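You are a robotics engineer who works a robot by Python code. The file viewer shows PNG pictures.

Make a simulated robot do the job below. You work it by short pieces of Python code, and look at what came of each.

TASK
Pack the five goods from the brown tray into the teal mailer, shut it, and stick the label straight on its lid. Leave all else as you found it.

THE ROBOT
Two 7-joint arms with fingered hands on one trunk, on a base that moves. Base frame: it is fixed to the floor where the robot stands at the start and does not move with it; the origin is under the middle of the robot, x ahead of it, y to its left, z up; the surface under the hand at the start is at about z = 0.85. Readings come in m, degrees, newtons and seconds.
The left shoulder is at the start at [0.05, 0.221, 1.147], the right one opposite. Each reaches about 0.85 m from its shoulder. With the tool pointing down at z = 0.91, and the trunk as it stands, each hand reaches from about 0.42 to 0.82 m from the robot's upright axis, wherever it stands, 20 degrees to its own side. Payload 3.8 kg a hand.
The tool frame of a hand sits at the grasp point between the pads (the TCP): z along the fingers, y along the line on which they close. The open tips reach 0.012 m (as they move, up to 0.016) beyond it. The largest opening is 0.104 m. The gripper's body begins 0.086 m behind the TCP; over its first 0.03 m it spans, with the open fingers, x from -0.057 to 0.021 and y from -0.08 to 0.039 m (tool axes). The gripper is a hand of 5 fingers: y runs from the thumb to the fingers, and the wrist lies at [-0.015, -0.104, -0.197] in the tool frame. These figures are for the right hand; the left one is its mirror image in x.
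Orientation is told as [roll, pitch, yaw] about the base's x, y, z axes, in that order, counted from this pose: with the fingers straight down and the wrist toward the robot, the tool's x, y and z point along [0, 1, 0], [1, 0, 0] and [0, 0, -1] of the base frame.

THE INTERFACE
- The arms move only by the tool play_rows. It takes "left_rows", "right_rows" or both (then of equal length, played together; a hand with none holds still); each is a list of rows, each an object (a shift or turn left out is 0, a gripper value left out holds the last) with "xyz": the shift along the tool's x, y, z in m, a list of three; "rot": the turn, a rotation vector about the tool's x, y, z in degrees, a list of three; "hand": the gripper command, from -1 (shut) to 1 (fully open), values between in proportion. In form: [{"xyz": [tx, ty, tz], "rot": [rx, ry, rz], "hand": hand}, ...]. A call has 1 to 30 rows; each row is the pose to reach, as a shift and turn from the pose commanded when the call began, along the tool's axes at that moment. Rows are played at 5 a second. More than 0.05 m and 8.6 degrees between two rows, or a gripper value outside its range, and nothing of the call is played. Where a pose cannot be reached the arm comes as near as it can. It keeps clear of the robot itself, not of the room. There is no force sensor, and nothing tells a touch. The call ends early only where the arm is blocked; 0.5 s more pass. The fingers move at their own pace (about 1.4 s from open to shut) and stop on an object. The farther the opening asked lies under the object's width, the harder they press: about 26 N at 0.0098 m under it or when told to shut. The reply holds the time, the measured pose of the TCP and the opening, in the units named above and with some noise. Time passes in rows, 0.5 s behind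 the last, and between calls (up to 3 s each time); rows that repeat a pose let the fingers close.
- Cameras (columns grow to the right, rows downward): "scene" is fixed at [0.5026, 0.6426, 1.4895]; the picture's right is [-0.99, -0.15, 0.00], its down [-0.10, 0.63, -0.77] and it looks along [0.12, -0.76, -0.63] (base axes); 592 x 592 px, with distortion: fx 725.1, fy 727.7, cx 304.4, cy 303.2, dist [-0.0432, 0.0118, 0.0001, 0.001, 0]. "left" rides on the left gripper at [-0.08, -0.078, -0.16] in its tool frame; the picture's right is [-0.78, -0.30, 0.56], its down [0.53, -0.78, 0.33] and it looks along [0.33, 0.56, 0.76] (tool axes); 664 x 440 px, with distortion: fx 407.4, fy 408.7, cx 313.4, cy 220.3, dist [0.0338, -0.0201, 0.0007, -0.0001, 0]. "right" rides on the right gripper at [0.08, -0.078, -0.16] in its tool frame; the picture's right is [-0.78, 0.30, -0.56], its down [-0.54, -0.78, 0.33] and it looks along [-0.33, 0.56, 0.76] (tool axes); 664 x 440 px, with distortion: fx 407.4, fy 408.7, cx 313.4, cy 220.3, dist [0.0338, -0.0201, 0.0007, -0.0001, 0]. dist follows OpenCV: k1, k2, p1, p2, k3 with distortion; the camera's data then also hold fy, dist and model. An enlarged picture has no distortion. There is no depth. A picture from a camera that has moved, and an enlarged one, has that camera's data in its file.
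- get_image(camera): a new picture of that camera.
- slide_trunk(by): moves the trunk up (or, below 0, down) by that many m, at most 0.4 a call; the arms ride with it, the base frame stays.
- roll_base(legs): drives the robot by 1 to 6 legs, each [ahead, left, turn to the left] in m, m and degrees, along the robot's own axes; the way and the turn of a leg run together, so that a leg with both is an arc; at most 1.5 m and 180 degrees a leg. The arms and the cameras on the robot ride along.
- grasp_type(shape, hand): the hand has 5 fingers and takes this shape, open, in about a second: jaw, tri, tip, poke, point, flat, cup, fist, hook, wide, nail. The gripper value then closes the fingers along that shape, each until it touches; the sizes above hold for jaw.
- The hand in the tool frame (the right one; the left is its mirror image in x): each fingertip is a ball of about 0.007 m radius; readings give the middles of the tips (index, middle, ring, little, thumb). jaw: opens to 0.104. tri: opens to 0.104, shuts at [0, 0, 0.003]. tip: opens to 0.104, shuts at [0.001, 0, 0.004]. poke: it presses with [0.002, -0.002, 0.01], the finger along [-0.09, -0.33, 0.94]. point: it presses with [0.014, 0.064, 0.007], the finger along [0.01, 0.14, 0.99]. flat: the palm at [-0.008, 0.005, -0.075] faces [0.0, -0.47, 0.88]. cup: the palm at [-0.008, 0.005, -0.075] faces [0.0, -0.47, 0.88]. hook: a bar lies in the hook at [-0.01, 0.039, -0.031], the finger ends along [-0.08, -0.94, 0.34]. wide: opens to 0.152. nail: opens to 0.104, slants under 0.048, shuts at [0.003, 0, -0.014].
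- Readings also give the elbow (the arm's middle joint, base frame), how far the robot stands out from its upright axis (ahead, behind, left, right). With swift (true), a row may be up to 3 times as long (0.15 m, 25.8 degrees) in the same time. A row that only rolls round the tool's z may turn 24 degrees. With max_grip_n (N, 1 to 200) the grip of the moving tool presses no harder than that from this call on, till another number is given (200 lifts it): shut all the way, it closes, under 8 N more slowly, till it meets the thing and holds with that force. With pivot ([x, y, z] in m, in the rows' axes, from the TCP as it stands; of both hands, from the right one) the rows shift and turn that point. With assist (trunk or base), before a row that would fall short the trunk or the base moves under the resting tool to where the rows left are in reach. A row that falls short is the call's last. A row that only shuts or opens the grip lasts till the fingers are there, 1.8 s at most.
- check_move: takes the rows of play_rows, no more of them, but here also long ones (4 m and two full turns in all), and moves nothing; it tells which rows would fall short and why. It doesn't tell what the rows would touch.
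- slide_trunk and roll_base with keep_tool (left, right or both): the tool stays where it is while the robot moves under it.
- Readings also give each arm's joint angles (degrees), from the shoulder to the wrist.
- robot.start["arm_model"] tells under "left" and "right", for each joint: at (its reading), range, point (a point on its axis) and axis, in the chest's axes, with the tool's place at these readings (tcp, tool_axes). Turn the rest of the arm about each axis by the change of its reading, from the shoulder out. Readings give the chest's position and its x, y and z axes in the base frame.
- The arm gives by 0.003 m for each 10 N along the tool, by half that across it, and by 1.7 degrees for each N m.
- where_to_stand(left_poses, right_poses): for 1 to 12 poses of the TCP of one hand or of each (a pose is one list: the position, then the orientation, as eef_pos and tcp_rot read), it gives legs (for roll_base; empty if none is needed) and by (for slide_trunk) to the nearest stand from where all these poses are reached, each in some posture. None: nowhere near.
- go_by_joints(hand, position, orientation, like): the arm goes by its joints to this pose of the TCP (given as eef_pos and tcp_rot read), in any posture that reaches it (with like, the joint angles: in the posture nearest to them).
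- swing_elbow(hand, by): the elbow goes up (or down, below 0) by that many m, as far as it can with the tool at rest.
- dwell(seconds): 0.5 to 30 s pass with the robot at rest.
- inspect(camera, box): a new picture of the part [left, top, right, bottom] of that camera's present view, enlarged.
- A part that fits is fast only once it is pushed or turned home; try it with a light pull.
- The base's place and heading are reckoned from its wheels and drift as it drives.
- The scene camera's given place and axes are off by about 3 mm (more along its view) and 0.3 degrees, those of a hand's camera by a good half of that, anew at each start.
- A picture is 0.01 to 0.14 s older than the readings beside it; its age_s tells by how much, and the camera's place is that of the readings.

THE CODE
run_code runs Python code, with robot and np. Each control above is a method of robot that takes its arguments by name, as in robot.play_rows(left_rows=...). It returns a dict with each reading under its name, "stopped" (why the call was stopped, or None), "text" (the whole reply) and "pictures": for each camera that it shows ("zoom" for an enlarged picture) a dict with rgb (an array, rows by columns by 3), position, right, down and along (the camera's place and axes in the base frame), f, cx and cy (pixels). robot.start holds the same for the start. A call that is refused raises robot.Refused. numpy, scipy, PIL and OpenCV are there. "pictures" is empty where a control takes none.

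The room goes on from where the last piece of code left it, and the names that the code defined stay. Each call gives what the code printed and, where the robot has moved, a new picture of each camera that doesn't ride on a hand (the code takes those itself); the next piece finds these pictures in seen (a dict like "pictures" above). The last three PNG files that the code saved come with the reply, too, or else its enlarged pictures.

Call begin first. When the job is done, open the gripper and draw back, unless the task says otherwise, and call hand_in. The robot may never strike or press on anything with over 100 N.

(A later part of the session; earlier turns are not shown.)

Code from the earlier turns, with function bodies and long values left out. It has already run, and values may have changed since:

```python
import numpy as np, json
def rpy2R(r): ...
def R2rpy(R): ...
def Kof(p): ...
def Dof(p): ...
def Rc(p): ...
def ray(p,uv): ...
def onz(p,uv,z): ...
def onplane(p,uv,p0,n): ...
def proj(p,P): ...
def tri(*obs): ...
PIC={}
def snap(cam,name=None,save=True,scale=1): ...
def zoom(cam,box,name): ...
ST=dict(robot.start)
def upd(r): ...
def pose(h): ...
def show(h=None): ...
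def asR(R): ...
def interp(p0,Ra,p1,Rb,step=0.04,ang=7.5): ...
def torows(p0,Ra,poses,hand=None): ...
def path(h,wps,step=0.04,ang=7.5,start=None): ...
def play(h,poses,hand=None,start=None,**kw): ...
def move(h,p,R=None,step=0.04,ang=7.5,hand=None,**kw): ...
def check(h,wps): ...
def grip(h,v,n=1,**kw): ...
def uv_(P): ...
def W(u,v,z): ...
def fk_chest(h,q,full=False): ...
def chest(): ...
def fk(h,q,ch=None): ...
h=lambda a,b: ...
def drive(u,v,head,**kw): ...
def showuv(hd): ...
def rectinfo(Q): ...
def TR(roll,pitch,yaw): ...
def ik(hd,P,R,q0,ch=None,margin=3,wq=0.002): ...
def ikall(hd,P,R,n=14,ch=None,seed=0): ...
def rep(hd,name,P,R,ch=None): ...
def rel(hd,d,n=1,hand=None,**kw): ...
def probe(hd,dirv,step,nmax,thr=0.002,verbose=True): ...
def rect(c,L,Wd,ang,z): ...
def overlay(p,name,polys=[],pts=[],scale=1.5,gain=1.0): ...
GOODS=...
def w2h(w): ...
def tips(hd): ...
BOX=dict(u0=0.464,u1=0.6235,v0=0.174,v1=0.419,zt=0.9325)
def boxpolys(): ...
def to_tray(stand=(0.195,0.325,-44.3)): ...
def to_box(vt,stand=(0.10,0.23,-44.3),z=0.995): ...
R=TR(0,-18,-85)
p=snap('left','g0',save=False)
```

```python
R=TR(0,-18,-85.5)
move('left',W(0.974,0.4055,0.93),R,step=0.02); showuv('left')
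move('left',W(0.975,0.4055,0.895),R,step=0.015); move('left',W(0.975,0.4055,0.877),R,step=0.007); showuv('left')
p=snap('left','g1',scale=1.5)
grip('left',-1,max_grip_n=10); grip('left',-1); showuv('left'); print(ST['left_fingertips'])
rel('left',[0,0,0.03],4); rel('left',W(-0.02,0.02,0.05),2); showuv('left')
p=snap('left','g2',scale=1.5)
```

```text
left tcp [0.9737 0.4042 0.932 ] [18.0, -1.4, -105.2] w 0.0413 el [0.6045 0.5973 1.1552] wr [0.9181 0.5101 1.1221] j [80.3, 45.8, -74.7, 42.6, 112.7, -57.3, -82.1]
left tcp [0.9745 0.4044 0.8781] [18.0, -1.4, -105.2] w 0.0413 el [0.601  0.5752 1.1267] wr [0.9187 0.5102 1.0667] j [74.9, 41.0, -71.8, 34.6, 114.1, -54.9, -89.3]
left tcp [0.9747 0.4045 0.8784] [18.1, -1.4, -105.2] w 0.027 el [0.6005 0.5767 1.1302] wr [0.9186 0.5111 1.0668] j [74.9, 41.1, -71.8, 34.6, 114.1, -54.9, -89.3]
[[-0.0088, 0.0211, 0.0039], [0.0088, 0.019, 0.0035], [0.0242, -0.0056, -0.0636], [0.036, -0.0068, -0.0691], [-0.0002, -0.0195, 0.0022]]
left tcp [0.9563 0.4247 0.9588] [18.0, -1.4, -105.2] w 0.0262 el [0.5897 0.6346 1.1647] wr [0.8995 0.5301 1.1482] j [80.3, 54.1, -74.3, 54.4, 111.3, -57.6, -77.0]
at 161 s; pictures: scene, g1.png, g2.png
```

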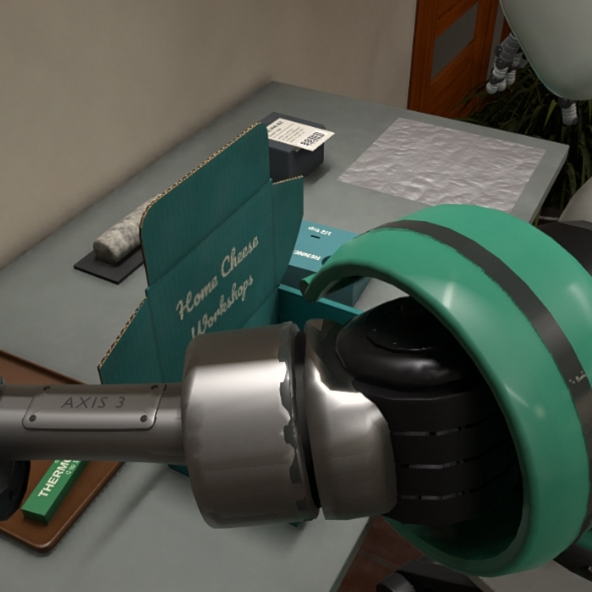

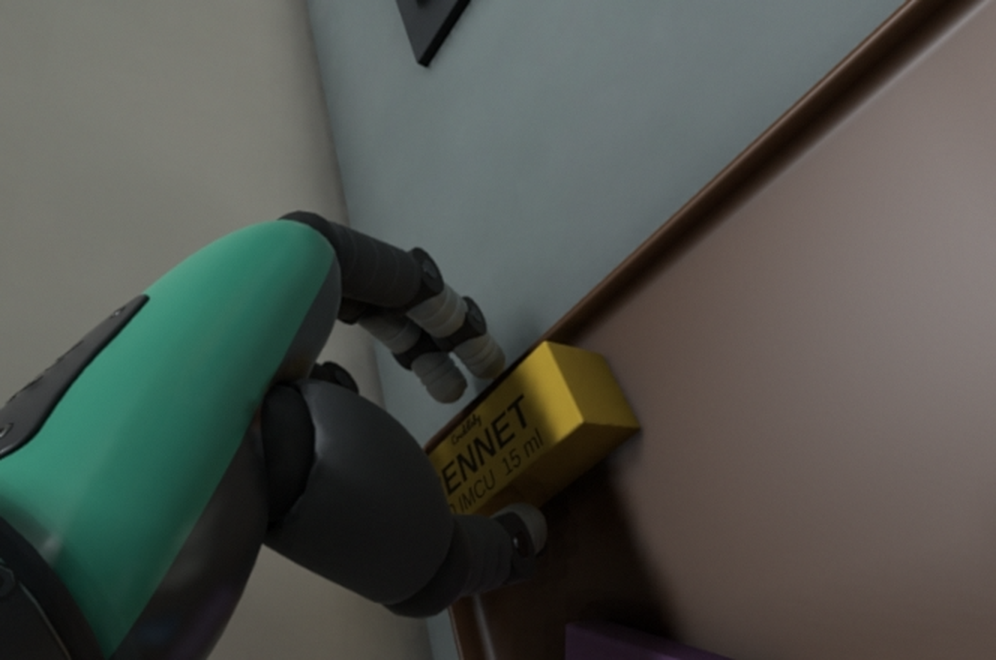

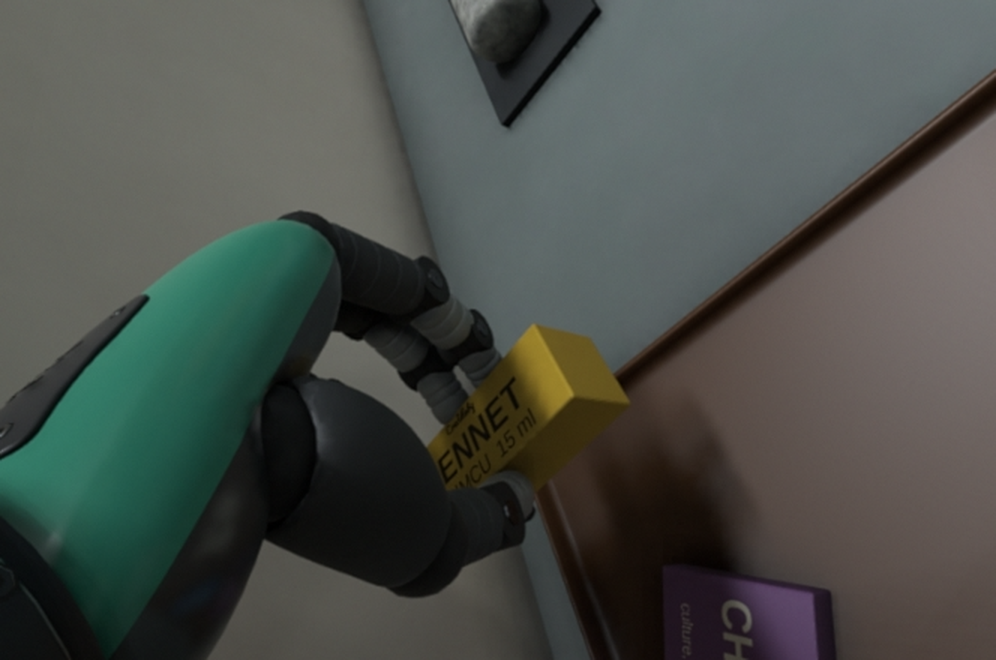

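```python
move('left',W(0.88,0.53,0.99),TR(0,-10,-88),step=0.03)
to_box(0.35)
R=TR(4,-20,-90)
check('left',[(W(0.55,0.345,0.95),R),(W(0.556,0.35,0.88),R)])
move('left',W(0.55,0.345,0.95),R,step=0.02); showuv('left')
p=snap('left','b3',save=False); overlay(p,'b3',boxpolys()[1:]+[rect((0.558,0.294),0.119,0.057,0,0.867)],gain=1.3)
```

```text
base uv [0.1009 0.2326 0.    ] -44.5
left tcp [0.5398 0.3508 0.9951] [8.1, 0.1, -109.4] w 0.0248 el [0.3093 0.6958 1.2336] wr [0.5269 0.4541 1.1922] j [68.7, 104.9, -68.4, 132.2, 112.9, -49.9, -48.2]
every row is in reach
left fingertips at the last pose, as now bent (base frame): [[0.629, 0.125, 0.872], [0.644, 0.122, 0.878], [0.643, 0.142, 0.95], [0.652, 0.14, 0.958], [0.648, 0.16, 0.878]]
left tcp [0.5515 0.3428 0.9491] [20.2, 3.7, -108.2] w 0.0244 el [0.3153 0.6909 1.2353] wr [0.4948 0.4347 1.1456] j [62.0, 104.5, -71.9, 138.2, 86.5, -36.8, -36.6]
at 174 s; pictures: scene, b3.png
```

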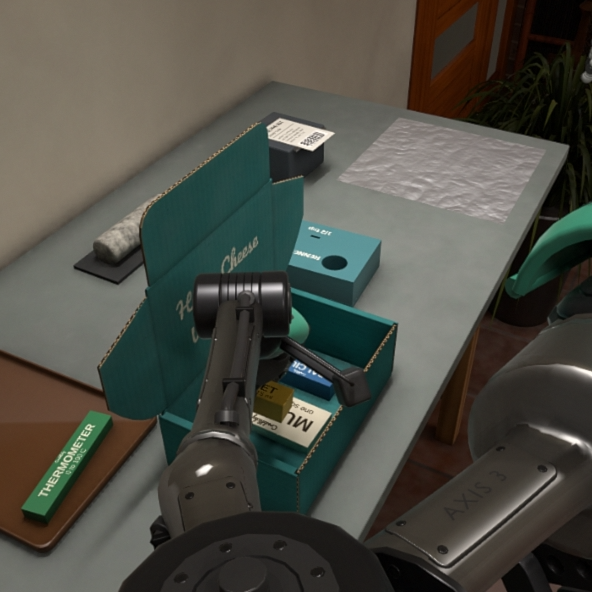

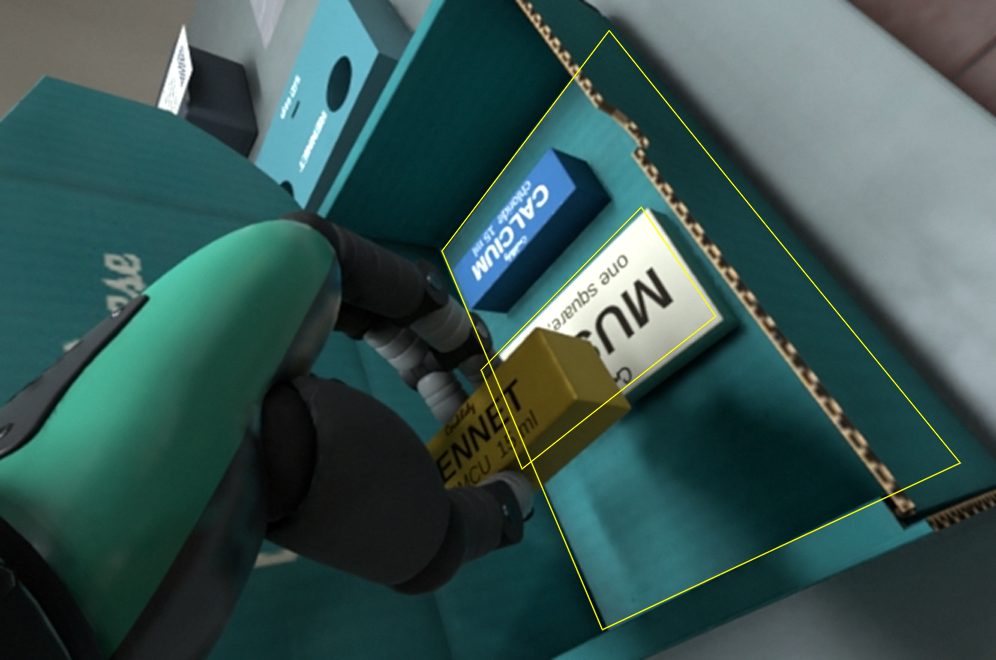

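```python
R=TR(3,-20,-90)
play('left',path('left',[(W(0.555,0.35,0.91),R),(W(0.557,0.352,0.886),R)],step=0.012)); showuv('left')
probe('left',[0,0,-1],0.002,5,thr=0.0015)
p=snap('left','b4',scale=1.5)
grip('left',w2h(0.036)); showuv('left')
rel('left',W(-0.004,-0.002,0.03),3)
move('left',W(0.54,0.34,0.99),TR(0,-8,-90),step=0.025); showuv('left')
p=snap('left','b5',save=False); overlay(p,'b5',boxpolys()[1:]+[rect((0.558,0.294),0.119,0.057,0,0.867)],gain=1.2)
```

```text
left tcp [0.5561 0.352  0.8862] [19.8, 3.0, -108.1] w 0.0244 el [0.3315 0.6911 1.2237] wr [0.5013 0.4456 1.0818] j [55.8, 100.6, -78.1, 132.7, 79.2, -27.5, -37.4]
[(np.float64(0.8839), np.float64(-0.0003)), (np.float64(0.8825), np.float64(0.0003)), (np.float64(0.8811), np.float64(0.0009)), (np.float64(0.8794), np.float64(0.0012)), (np.float64(0.8776), np.float64(0.0014))] [[-8, 21, 4], [7, 19, 4], [26, -4, -66], [37, -6, -70], [0, -19, 2]]
left tcp [0.5558 0.3535 0.8774] [20.0, 2.9, -108.7] w 0.0356 el [0.3339 0.686  1.2219] wr [0.5019 0.4465 1.072 ] j [54.9, 99.7, -78.9, 131.7, 78.7, -26.0, -38.3]
left tcp [0.5382 0.3391 0.9891] [7.8, 0.1, -109.4] w 0.037 el [0.3177 0.6944 1.2288] wr [0.5273 0.4449 1.1859] j [68.8, 103.0, -69.3, 132.3, 110.6, -49.2, -46.0]
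at 183 s; pictures: scene, b4.png, b5.png
```

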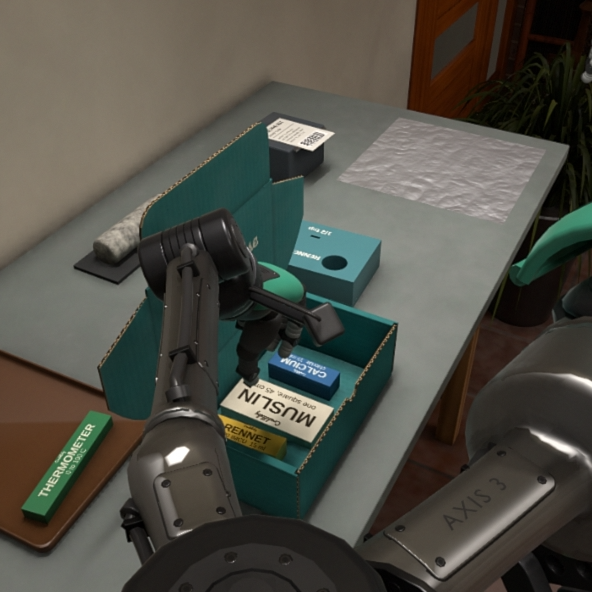

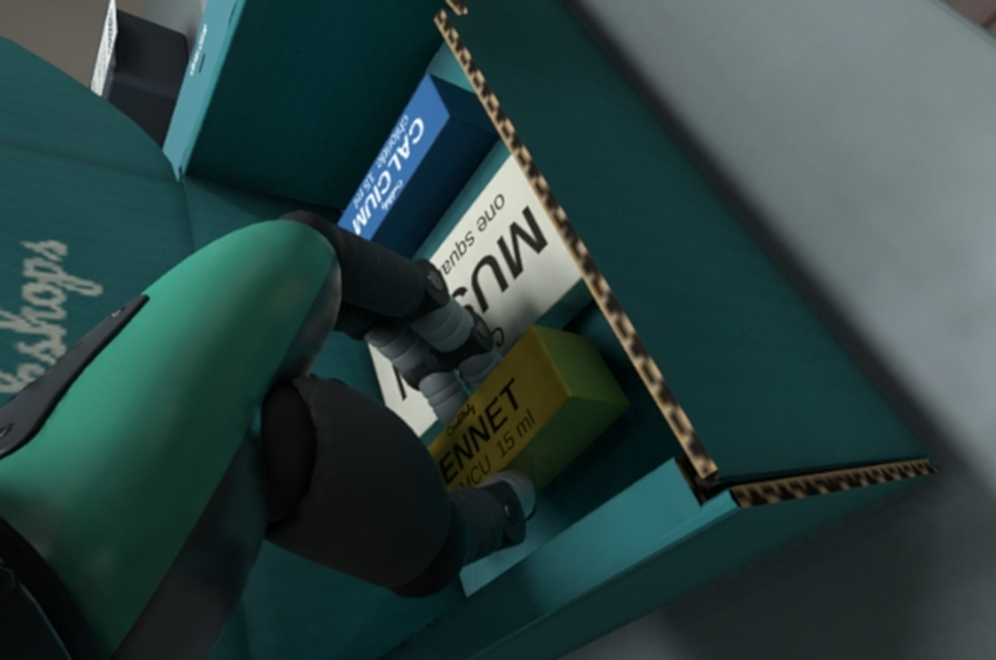

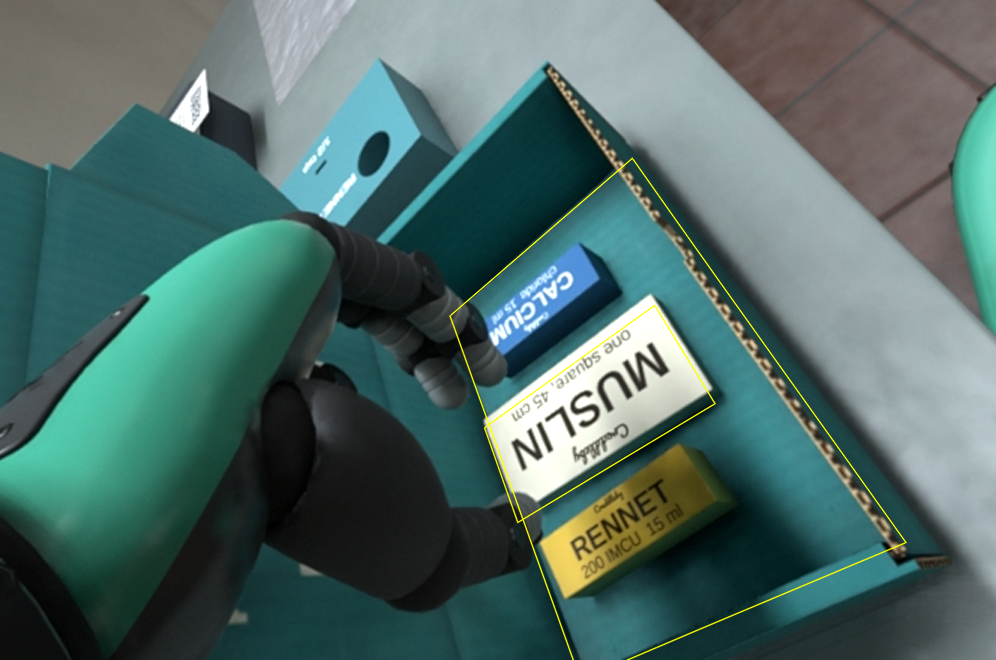

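```python
to_tray((0.20,0.33,-44.3))
R=TR(0,0,-27)
check('left',[(W(0.82,0.58,0.98),TR(0,0,-65)),(W(0.93,0.53,0.96),R),(W(0.966,0.502,0.92),R),(W(0.966,0.502,0.866),R)])
play('left',path('left',[(W(0.82,0.60,0.99),TR(0,0,-65)),(W(0.92,0.55,0.96),R)],step=0.03),hand=w2h(0.069)); showuv('left')
p=snap('left','g0',save=False); overlay(p,'g0',[rect(*GOODS[k]) for k in ['che']],list(tips('left')[[0,1,4]]),gain=1.4)
move('left',W(0.965,0.5025,0.915),R,step=0.02); showuv('left')
p=snap('left','g1',save=False); overlay(p,'g1',[rect(*GOODS[k]) for k in ['che']],list(tips('left')[[0,1,4]]),gain=1.4)
```

```text
base uv [0.2007 0.328  0.    ] -44.4
left tcp [0.6803 0.6226 0.9903] [0.1, -0.2, -104.1] w 0.037 el [0.3714 0.8035 1.2402] wr [0.685  0.7272 1.1873] j [72.3, 112.6, -77.2, 105.8, 132.7, -67.6, -76.9]
every row is in reach
left fingertips at the last pose, as now bent (base frame): [[1.089, 0.126, 0.862], [1.101, 0.137, 0.861], [1.091, 0.172, 0.921], [1.098, 0.181, 0.927], [1.06, 0.168, 0.862]]
left tcp [0.9204 0.5485 0.9601] [0.2, 0.1, -46.6] w 0.0665 el [0.5289 0.725  1.1731] wr [0.834  0.6096 1.1571] j [72.2, 75.0, -69.0, 76.8, 85.5, -50.8, -1.7]
left tcp [0.9648 0.5029 0.9139] [-0.1, 0.0, -46.5] w 0.0665 el [0.5679 0.6644 1.1497] wr [0.877  0.5626 1.111 ] j [72.8, 60.1, -71.5, 60.0, 84.3, -47.0, -5.2]
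at 194 s; pictures: scene, g0.png, g1.png
```

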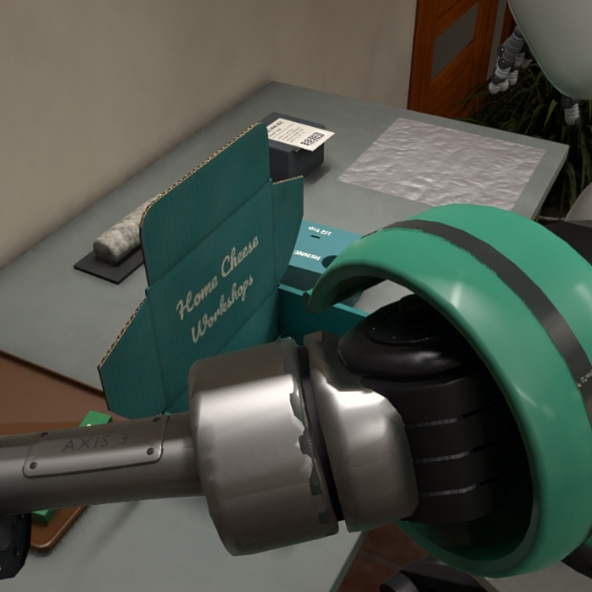

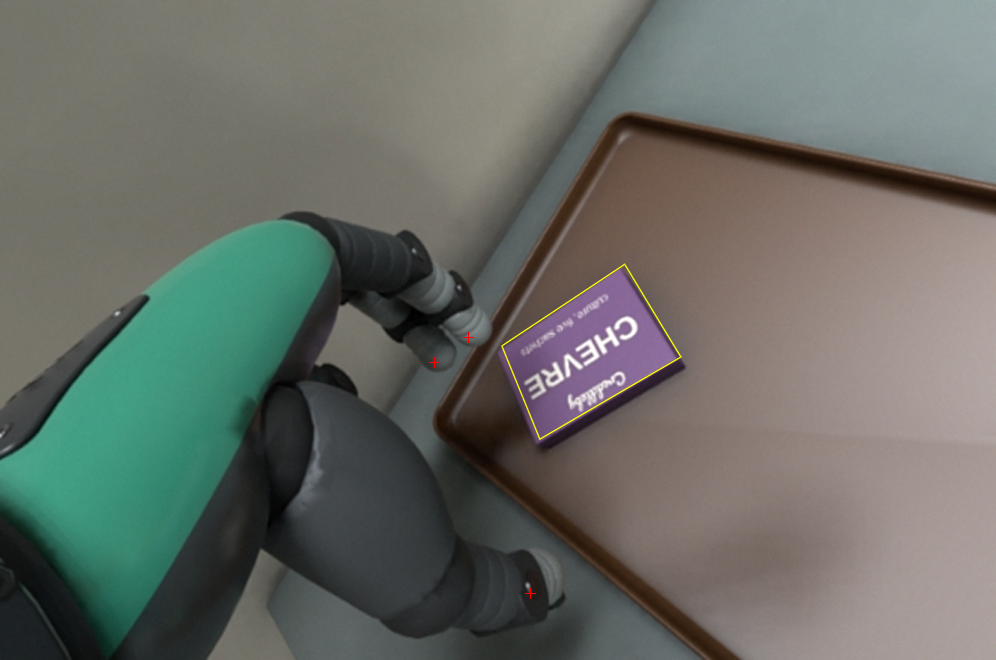

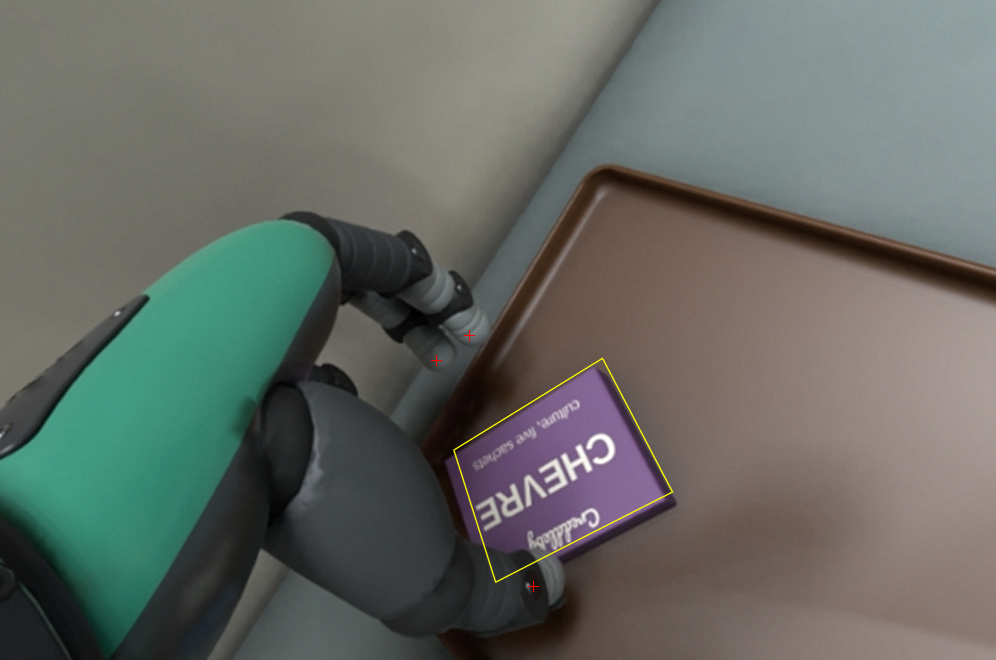

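```python
g1=PIC['g1']
print([uv_(onz(g1,h(*uv),0.866)) for uv in [(596,366),(672,497),(446,460)]])
grip('left',w2h(0.073)); 
move('left',W(0.9655,0.506,0.885),R,step=0.015); move('left',W(0.9655,0.506,0.872),R,step=0.007); showuv('left')
probe('left',[0,0,-1],(pose('left')[0][2]-0.8658)/3,3,thr=0.002)
p=snap('left','g1b',scale=1.5)
grip('left',-1,max_grip_n=10); grip('left',-1); showuv('left'); print(ST['left_fingertips'])
rel('left',[0,0,0.03],4); rel('left',W(-0.02,0.01,0.05),2); showuv('left')
p=snap('left','g2',scale=1.5)
```

```text
[array([0.9737, 0.4604, 0.866 ]), array([0.9236, 0.483 , 0.866 ]), array([1.0073, 0.5279, 0.866 ])]
left tcp [0.966  0.5062 0.8708] [-0.1, -0.1, -46.5] w 0.071 el [0.5705 0.6559 1.1309] wr [0.8786 0.5671 1.0683] j [68.4, 57.5, -70.7, 55.3, 86.0, -42.5, -8.9]
[(np.float64(0.8702), np.float64(0.0011)), (np.float64(0.8676), np.float64(0.0001)), (np.float64(0.8656), np.float64(-0.0002))] [[-8, 43, 4], [8, 44, 4], [25, -7, -56], [35, -9, -62], [0, -45, 3]]
left tcp [0.9657 0.5071 0.8654] [-0.1, 0.0, -46.5] w 0.0489 el [0.5705 0.6554 1.1321] wr [0.878 0.568 1.063] j [67.8, 57.3, -70.6, 54.9, 86.1, -42.0, -9.2]
[[-0.0095, 0.0309, 0.0042], [0.009, 0.031, 0.0041], [0.0253, -0.007, -0.063], [0.0359, -0.0082, -0.0675], [0.0001, -0.0335, 0.0036]]
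left tcp [0.9444 0.5156 0.9459] [-0.1, -0.1, -46.5] w 0.0489 el [0.5514 0.6938 1.166 ] wr [0.857  0.5764 1.1422] j [74.4, 67.2, -71.7, 69.5, 83.9, -49.5, -1.5]
at 203 s; pictures: scene, g1b.png, g2.png
```

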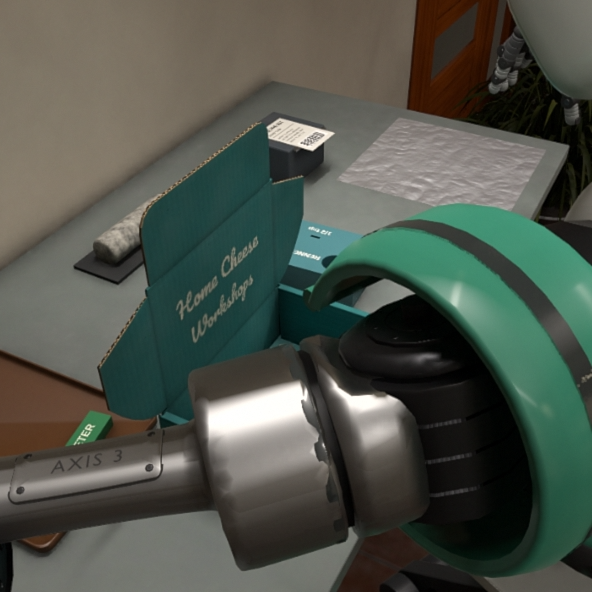

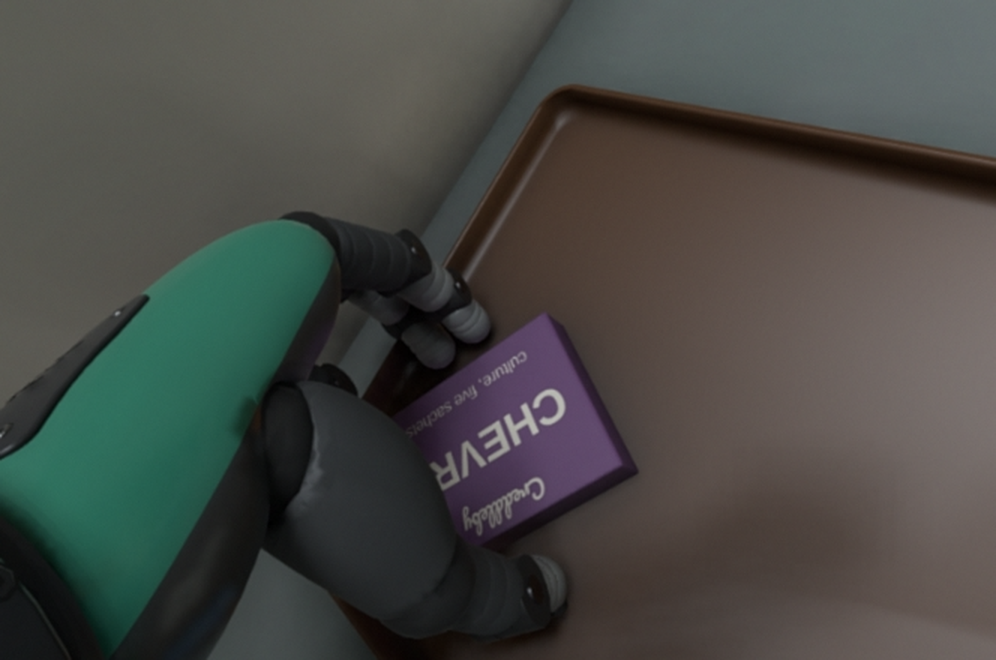

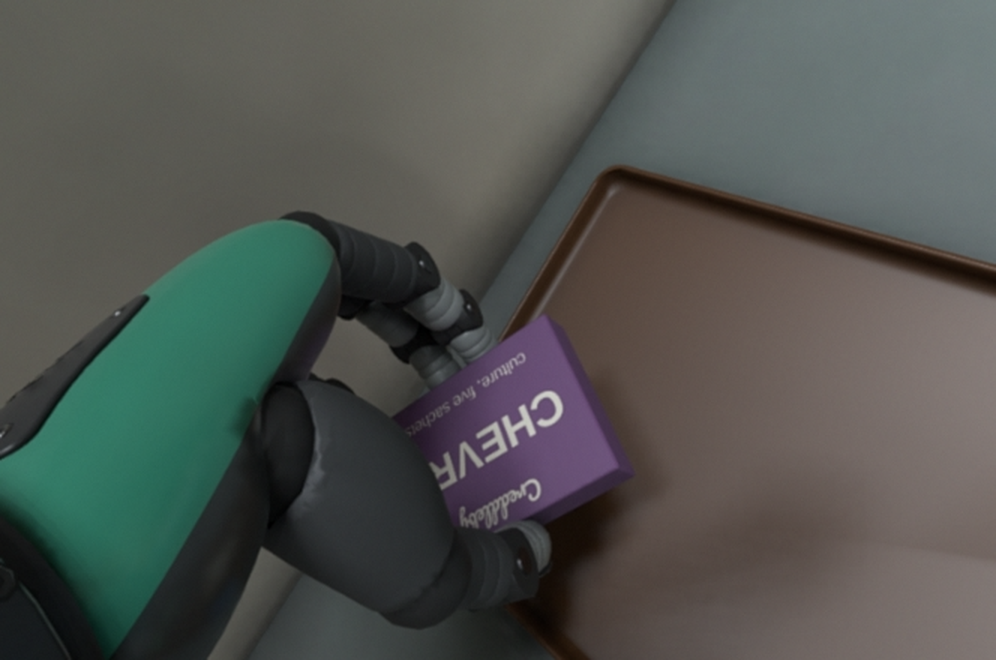

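```python
move('left',W(0.88,0.56,0.99),TR(0,0,-55),step=0.03)
to_box(0.29)
move('left',W(0.552,0.290,0.93),TR(0,-5,-90),step=0.02); showuv('left')
p=snap('left','b3',save=False); overlay(p,'b3',boxpolys()[1:]+[rect((0.558,0.290),0.119,0.057,0,0.867),rect((0.557,0.235),0.085,0.026,0,0.879),rect((0.563,0.352),0.085,0.026,0,0.879)],gain=1.3)
```

```text
base uv [0.0984 0.2339 0.    ] -44.6
left tcp [0.5387 0.2886 0.9975] [7.9, 0.3, -109.6] w 0.0485 el [0.3633 0.6755 1.2103] wr [0.5265 0.3913 1.1949] j [57.1, 93.2, -54.2, 132.7, 101.4, -51.2, -31.9]
pos err [ 0.0011 -0.0008 -0.0031]
left tcp [0.5533 0.2896 0.9269] [5.3, -0.4, -109.7] w 0.0486 el [0.3787 0.6684 1.1904] wr [0.5499 0.3953 1.1255] j [50.7, 88.6, -59.5, 125.8, 98.8, -45.0, -38.0]
at 215 s; pictures: scene, b3.png
```

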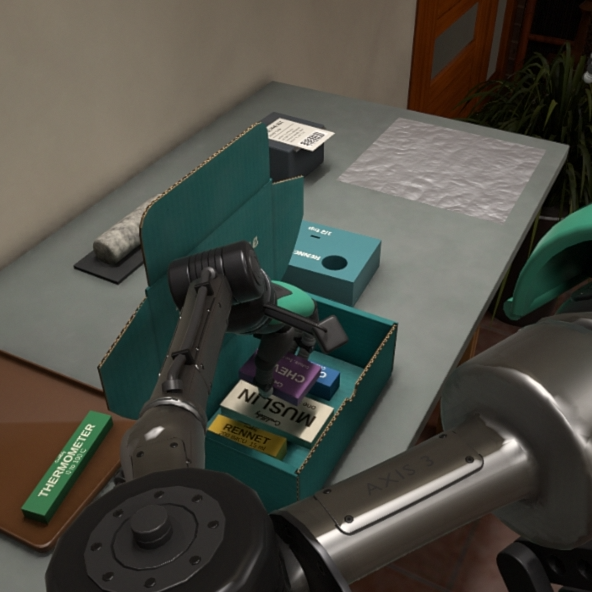

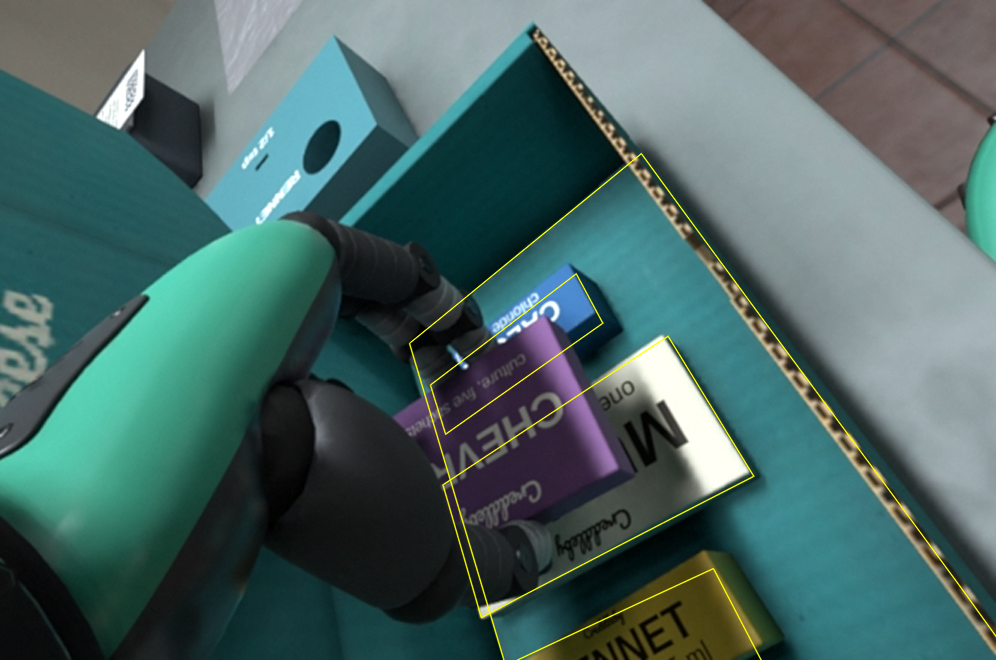

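```python
R=TR(0,-3,-90)
play('left',path('left',[(W(0.556,0.2885,0.90),R),(W(0.557,0.2885,0.887),R)],step=0.012)); showuv('left')
probe('left',[0,0,-1],0.002,5,thr=0.0015)
grip('left',w2h(0.061)); showuv('left')
p=snap('left','b4',scale=1.5)
rel('left',W(-0.002,0,0.03),3)
move('left',W(0.54,0.32,0.99),TR(0,-8,-90),step=0.025); showuv('left')
p=snap('left','b5',save=False); overlay(p,'b5',boxpolys()[1:],gain=1.2)
```

```text
left tcp [0.5559 0.2883 0.8874] [2.7, 0.2, -109.4] w 0.0486 el [0.3882 0.6565 1.1688] wr [0.5604 0.3934 1.0863] j [47.7, 84.4, -61.7, 120.9, 97.4, -43.7, -39.8]
[(np.float64(0.8868), np.float64(0.0014)), (np.float64(0.884), np.float64(0.0006)), (np.float64(0.8825), np.float64(0.0011)), (np.float64(0.881), np.float64(0.0016))] [[-8, 31, 5], [7, 31, 4], [25, -4, -66], [37, -4, -70], [0, -35, 3]]
left tcp [0.5558 0.2891 0.8805] [2.7, 0.2, -109.3] w 0.0622 el [0.3867 0.6587 1.1675] wr [0.5606 0.3928 1.0792] j [47.1, 83.8, -62.1, 120.3, 96.8, -43.0, -40.1]
left tcp [0.5403 0.3206 0.9915] [7.9, -0.1, -109.7] w 0.0622 el [0.3348 0.6854 1.2349] wr [0.5272 0.4257 1.1887] j [53.8, 100.9, -54.3, 132.4, 109.7, -47.1, -42.5]
at 223 s; pictures: scene, b4.png, b5.png
```

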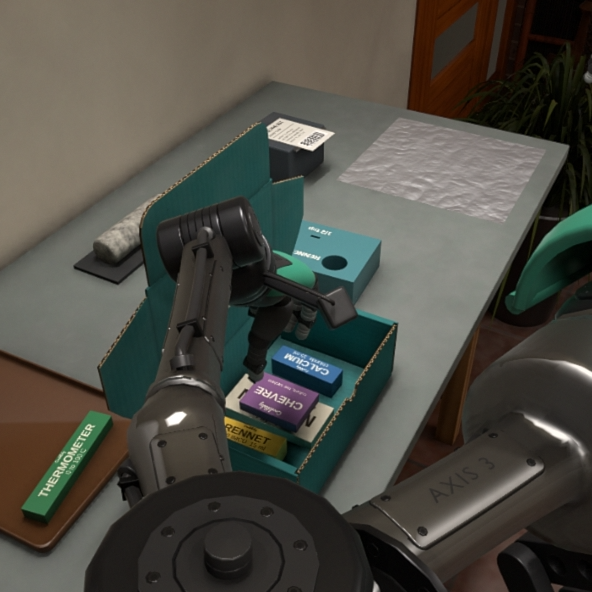

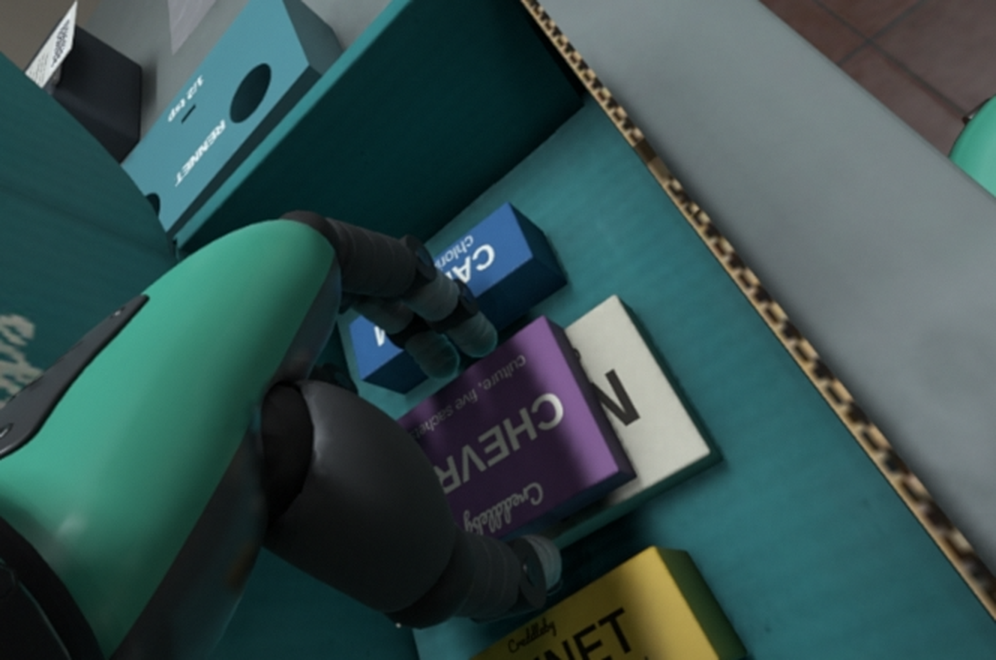

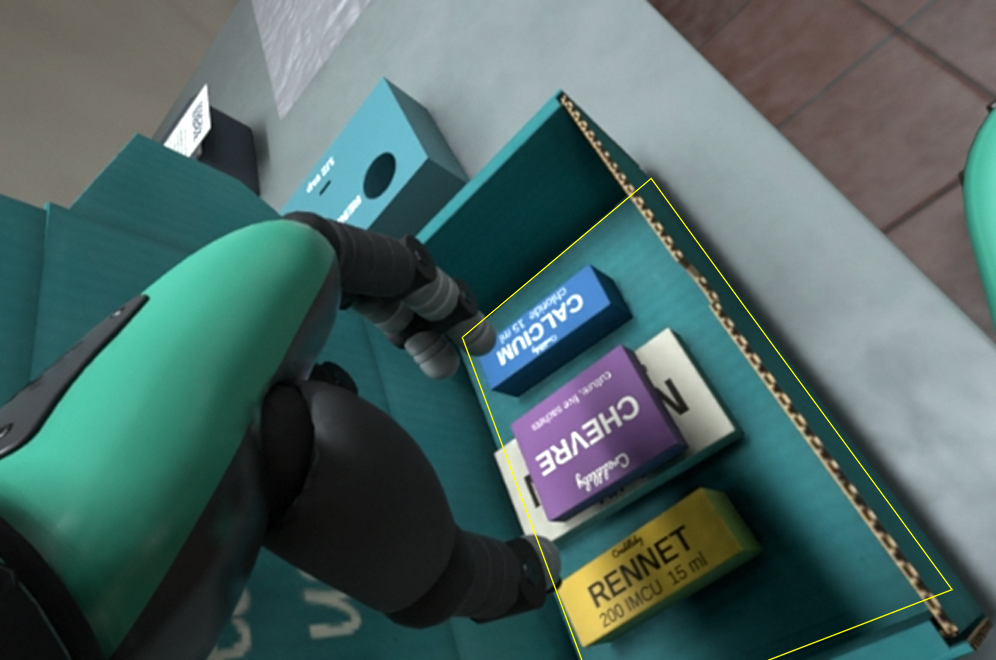

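```python
play('left',path('left',[(W(0.535,0.42,0.99),TR(0,-8,-90)),(W(0.535,0.55,0.99),TR(0,-5,-88)),(W(0.58,0.61,0.99),TR(0,0,-85)),(W(0.68,0.62,0.99),TR(0,0,-85))],step=0.035))
drive(0.15,0.30,-44.3,keep_tool='left'); showuv('left')
upd(robot.grasp_type(shape='tip',hand='left')); grip('left',w2h(0.05))
R=TR(0,0,-79)
play('left',path('left',[(W(0.71,0.58,0.95),R),(W(0.70,0.50,0.93),R)],step=0.03)); showuv('left')
p=snap('left','g1',save=False); overlay(p,'g1',[rect(*GOODS['the'])],list(tips('left')[[0,4]]),gain=1.2)
```

```text
base uv [0.1506 0.301  0.    ] -43.6
left tcp [0.679  0.6237 0.9874] [0.0, -0.2, -104.2] w 0.0622 el [0.3611 0.7644 1.2384] wr [0.6838 0.7289 1.1849] j [63.2, 105.1, -68.4, 91.3, 135.2, -72.3, -82.3]
left tcp [0.7012 0.5009 0.9312] [0.4, 0.0, -98.4] w 0.0502 el [0.4072 0.7471 1.2046] wr [0.6938 0.607  1.1284] j [59.1, 93.6, -67.4, 100.3, 122.5, -54.2, -61.6]
at 233 s; pictures: scene, g1.png
```

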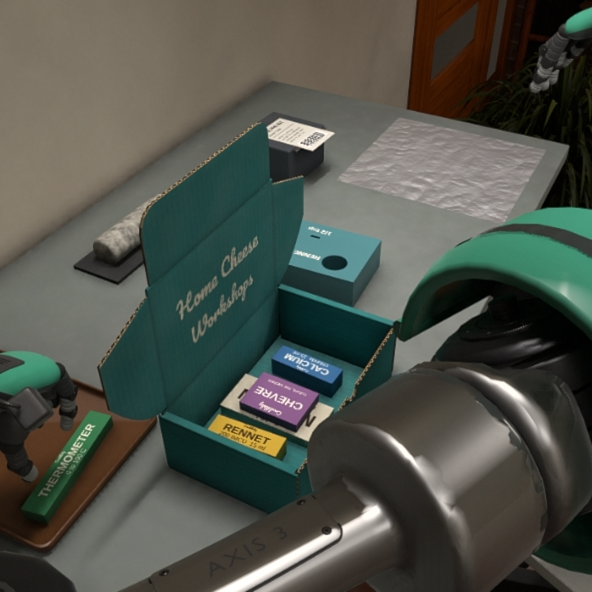

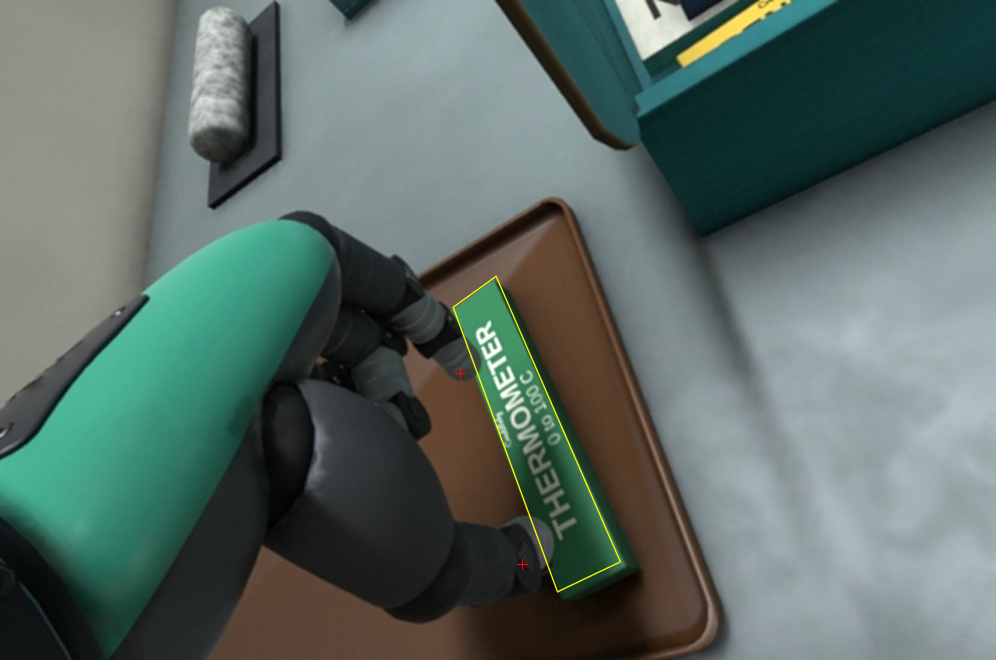

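```python
play('left',path('left',[(W(0.689,0.468,0.905),R),(W(0.689,0.468,0.869),R)],step=0.012)); showuv('left')
p=snap('left','g1',scale=1.5)
move('left',W(0.689+0.135,0.468+0.015,0.869),R,step=0.008); showuv('left')
rel('left',W(-0.006,0,0.0),1)
move('left',W(0.81,0.52,0.96),TR(0,0,-70),step=0.025); showuv('left')
p=snap('left','g2',scale=1.5)
```

```text
left tcp [0.6875 0.4684 0.868 ] [-0.3, -0.3, -98.4] w 0.0502 el [0.4238 0.7395 1.186 ] wr [0.683  0.5751 1.0652] j [54.1, 88.5, -70.6, 101.1, 119.1, -45.0, -60.6]
left tcp [0.823  0.4813 0.8692] [-0.3, 0.0, -98.6] w 0.0502 el [0.5039 0.6536 1.1301] wr [0.8195 0.5879 1.0665] j [65.6, 63.3, -68.4, 57.9, 117.8, -64.7, -73.4]
left tcp [0.8092 0.5191 0.9611] [0.3, 0.3, -89.4] w 0.0502 el [0.4684 0.704  1.1734] wr [0.7858 0.624  1.1592] j [68.7, 77.2, -64.4, 73.5, 114.8, -65.8, -57.5]
at 241 s; pictures: scene, g1.png, g2.png
```

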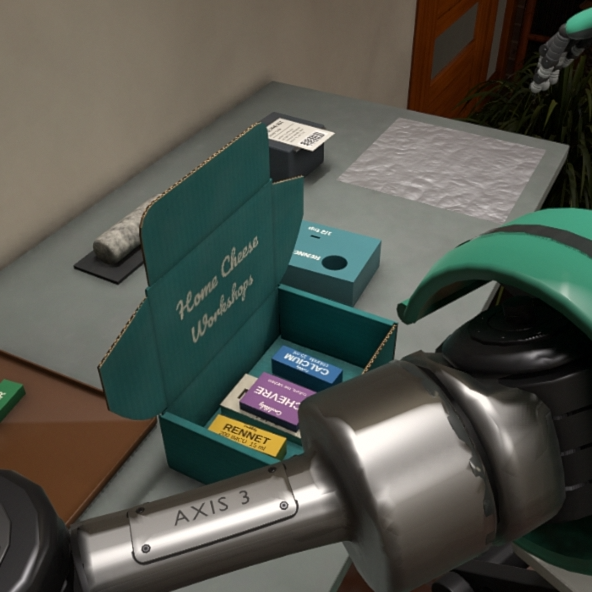

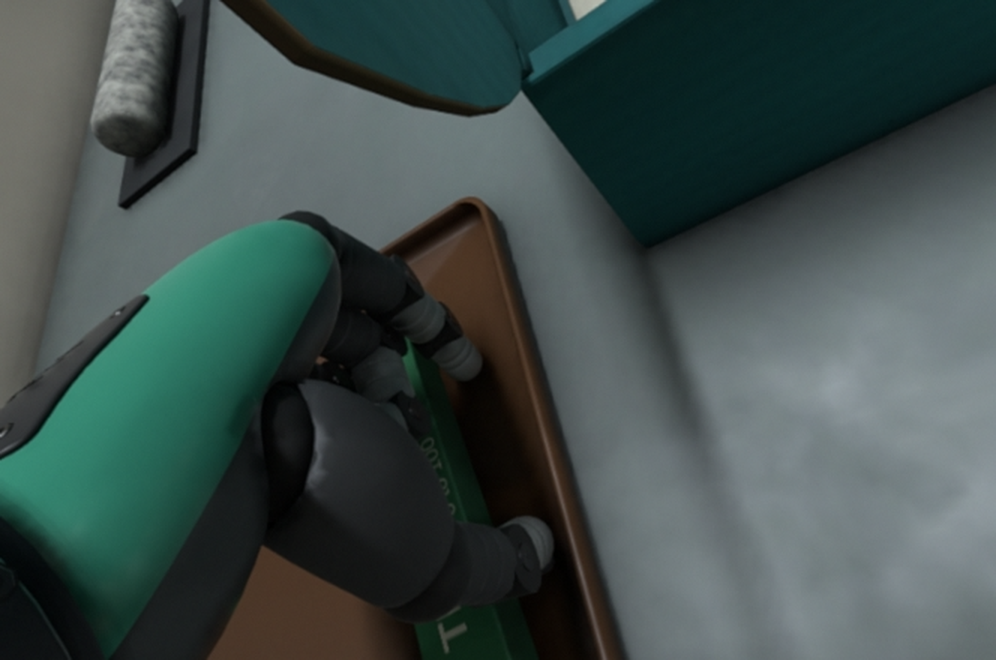

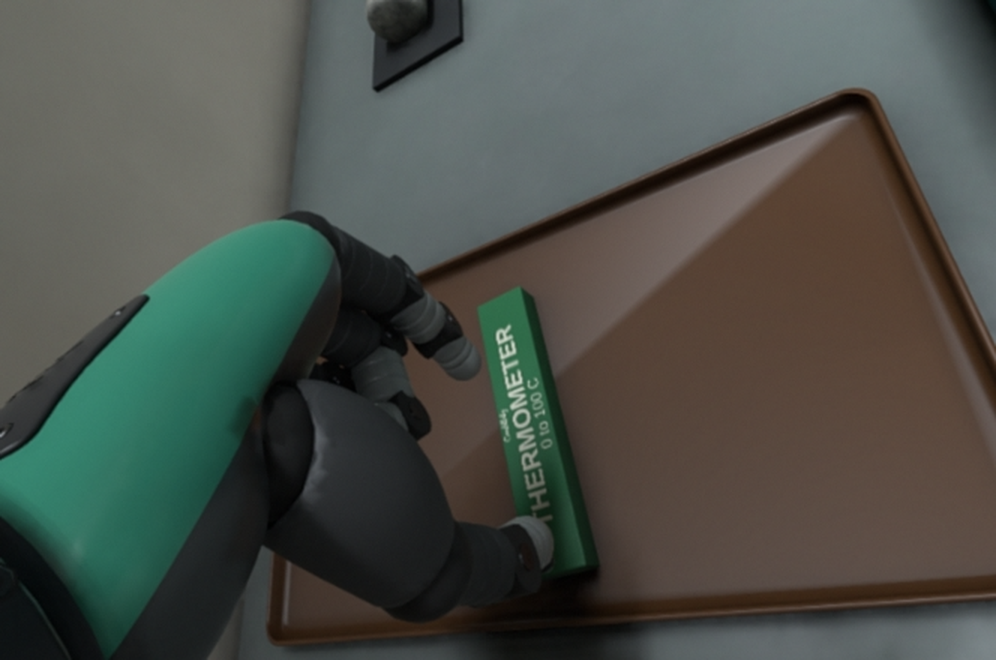

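```python
g2=PIC['g2']
Q=[uv_(onz(g2,h(*uv),0.869)) for uv in [(478,308),(520,287),(588,568)]]; print(Q)
Q=np.array(Q); c=(Q[0]+Q[2])/2; a=Q[2]-Q[1]; ang=np.degrees(np.arctan2(a[1],a[0])); print(c,ang,np.linalg.norm(a))
GOODS['the']=(tuple(c[:2]),0.138,0.027,ang,0.869)
upd(robot.grasp_type(shape='tri',hand='left')); grip('left',w2h(0.046))
R=TR(0,0,ang-90)
check('left',[(W(0.85,0.52,0.96),TR(0,0,-30)),(W(c[0],c[1],0.93),R),(W(c[0],c[1],0.867),R)])
play('left',path('left',[(W(0.85,0.52,0.96),TR(0,0,-30)),(W(c[0],c[1],0.93),R)],step=0.03)); showuv('left')
p=snap('left','g1',save=False); overlay(p,'g1',[rect(*GOODS['the'])],list(tips('left')[[0,1,4]]),gain=1.2)
```

```text
[array([0.8707, 0.4179, 0.869 ]), array([0.8442, 0.4132, 0.869 ]), array([0.8192, 0.5509, 0.869 ])]
[0.8449 0.4844 0.869 ] 100.27604106992042 0.13994780930626993
every row is in reach
left fingertips at the last pose, as now bent (base frame): [[0.987, 0.161, 0.863], [0.99, 0.176, 0.863], [0.956, 0.2, 0.922], [0.957, 0.211, 0.929], [0.928, 0.178, 0.864]]
left tcp [0.8454 0.4845 0.931 ] [-0.1, -0.1, -9.2] w 0.0455 el [0.4817 0.6886 1.1655] wr [0.7389 0.4809 1.1287] j [70.0, 72.0, -71.7, 92.3, 49.7, -64.8, 63.1]
at 246 s; pictures: scene, g1.png
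```

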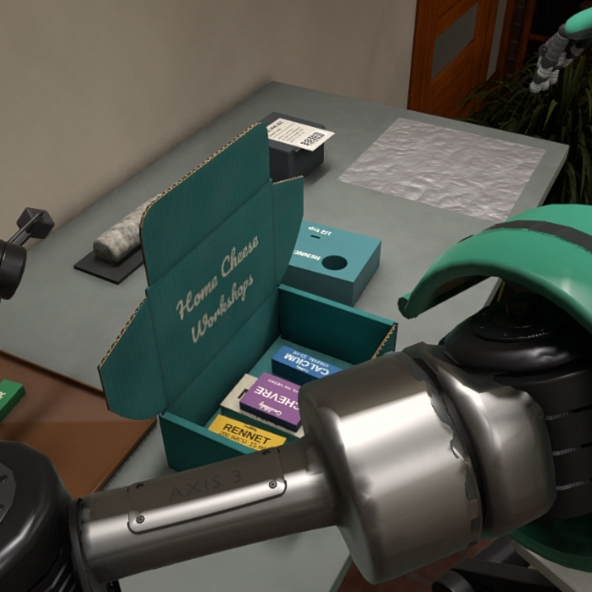

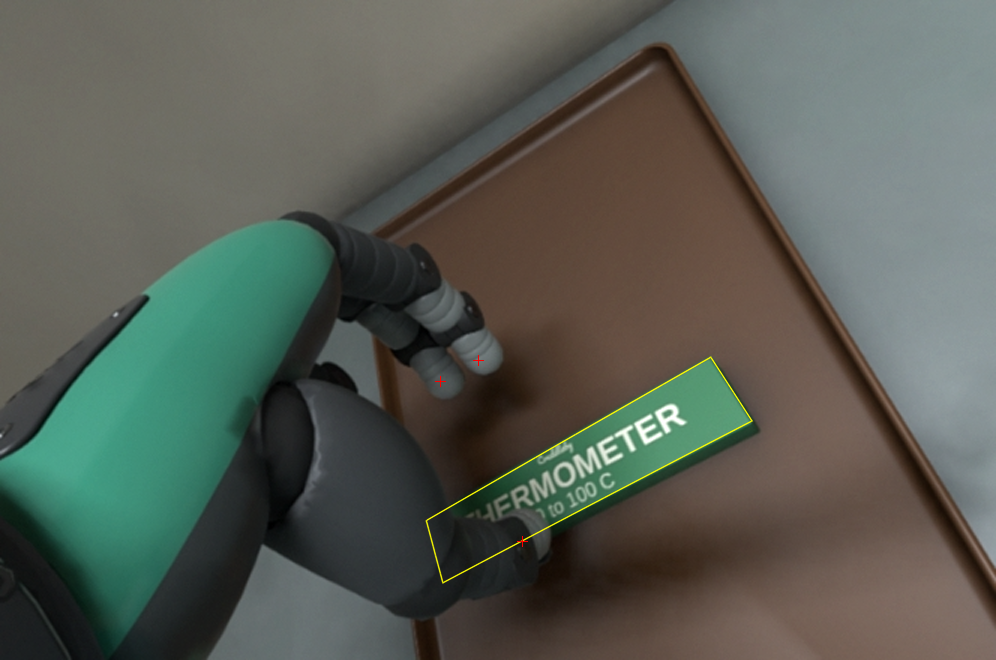

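```python
move('left',W(c[0],c[1],0.885),R,step=0.02); move('left',W(c[0],c[1],0.8665),R,step=0.007); showuv('left')
grip('left',-1,max_grip_n=10); grip('left',-1); showuv('left'); print(ST['left_fingertips'])
rel('left',[0,0,0.03],4); rel('left',W(0,0.01,0.05),2); showuv('left')
p=snap('left','g2',scale=1.5)
move('left',W(0.84,0.57,0.99),TR(0,0,-50),step=0.03)
to_box(0.30,stand=(0.06,0.2,-44.3))
check('left',[(W(0.535,0.29,0.995),TR(0,0,-45)),(W(0.545,0.29,0.99),TR(0,0,0)),(W(0.555,0.29,0.89),TR(0,0,0))])
```

```text
left tcp [0.8444 0.4845 0.8659] [-0.2, -0.1, -9.4] w 0.0455 el [0.4879 0.6761 1.1502] wr [0.7372 0.4812 1.064 ] j [68.0, 69.9, -78.1, 89.0, 45.8, -57.5, 68.2]
left tcp [0.8445 0.4844 0.8663] [-0.2, -0.1, -9.3] w 0.0201 el [0.4864 0.6801 1.1472] wr [0.7371 0.4813 1.0637] j [67.9, 69.9, -78.1, 89.0, 45.9, -57.5, 68.1]
[[-0.0089, 0.0167, 0.0047], [0.008, 0.0169, 0.0042], [0.0254, -0.007, -0.063], [0.0363, -0.0075, -0.0683], [-0.0001, -0.0211, 0.0031]]
left tcp [0.8445 0.4936 0.9469] [-0.2, -0.1, -9.4] w 0.0198 el [0.4793 0.6919 1.1688] wr [0.7374 0.4919 1.1436] j [73.0, 74.3, -72.7, 93.6, 52.0, -65.6, 61.2]
base uv [0.0577 0.1955 0.    ] -44.2
left tcp [0.5402 0.2991 0.9962] [7.7, 0.1, -109.5] w 0.021 el [0.3058 0.6446 1.2186] wr [0.5285 0.4035 1.1943] j [56.9, 97.2, -54.7, 123.9, 112.3, -52.5, -47.2]
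every row is in reach
left fingertips at the last pose, as now bent (base frame): [[0.634, 0.076, 0.886], [0.64, 0.092, 0.886], [0.625, 0.114, 0.954], [0.627, 0.126, 0.96], [0.602, 0.096, 0.886]]
at 265 s; pictures: scene, g2.png
```

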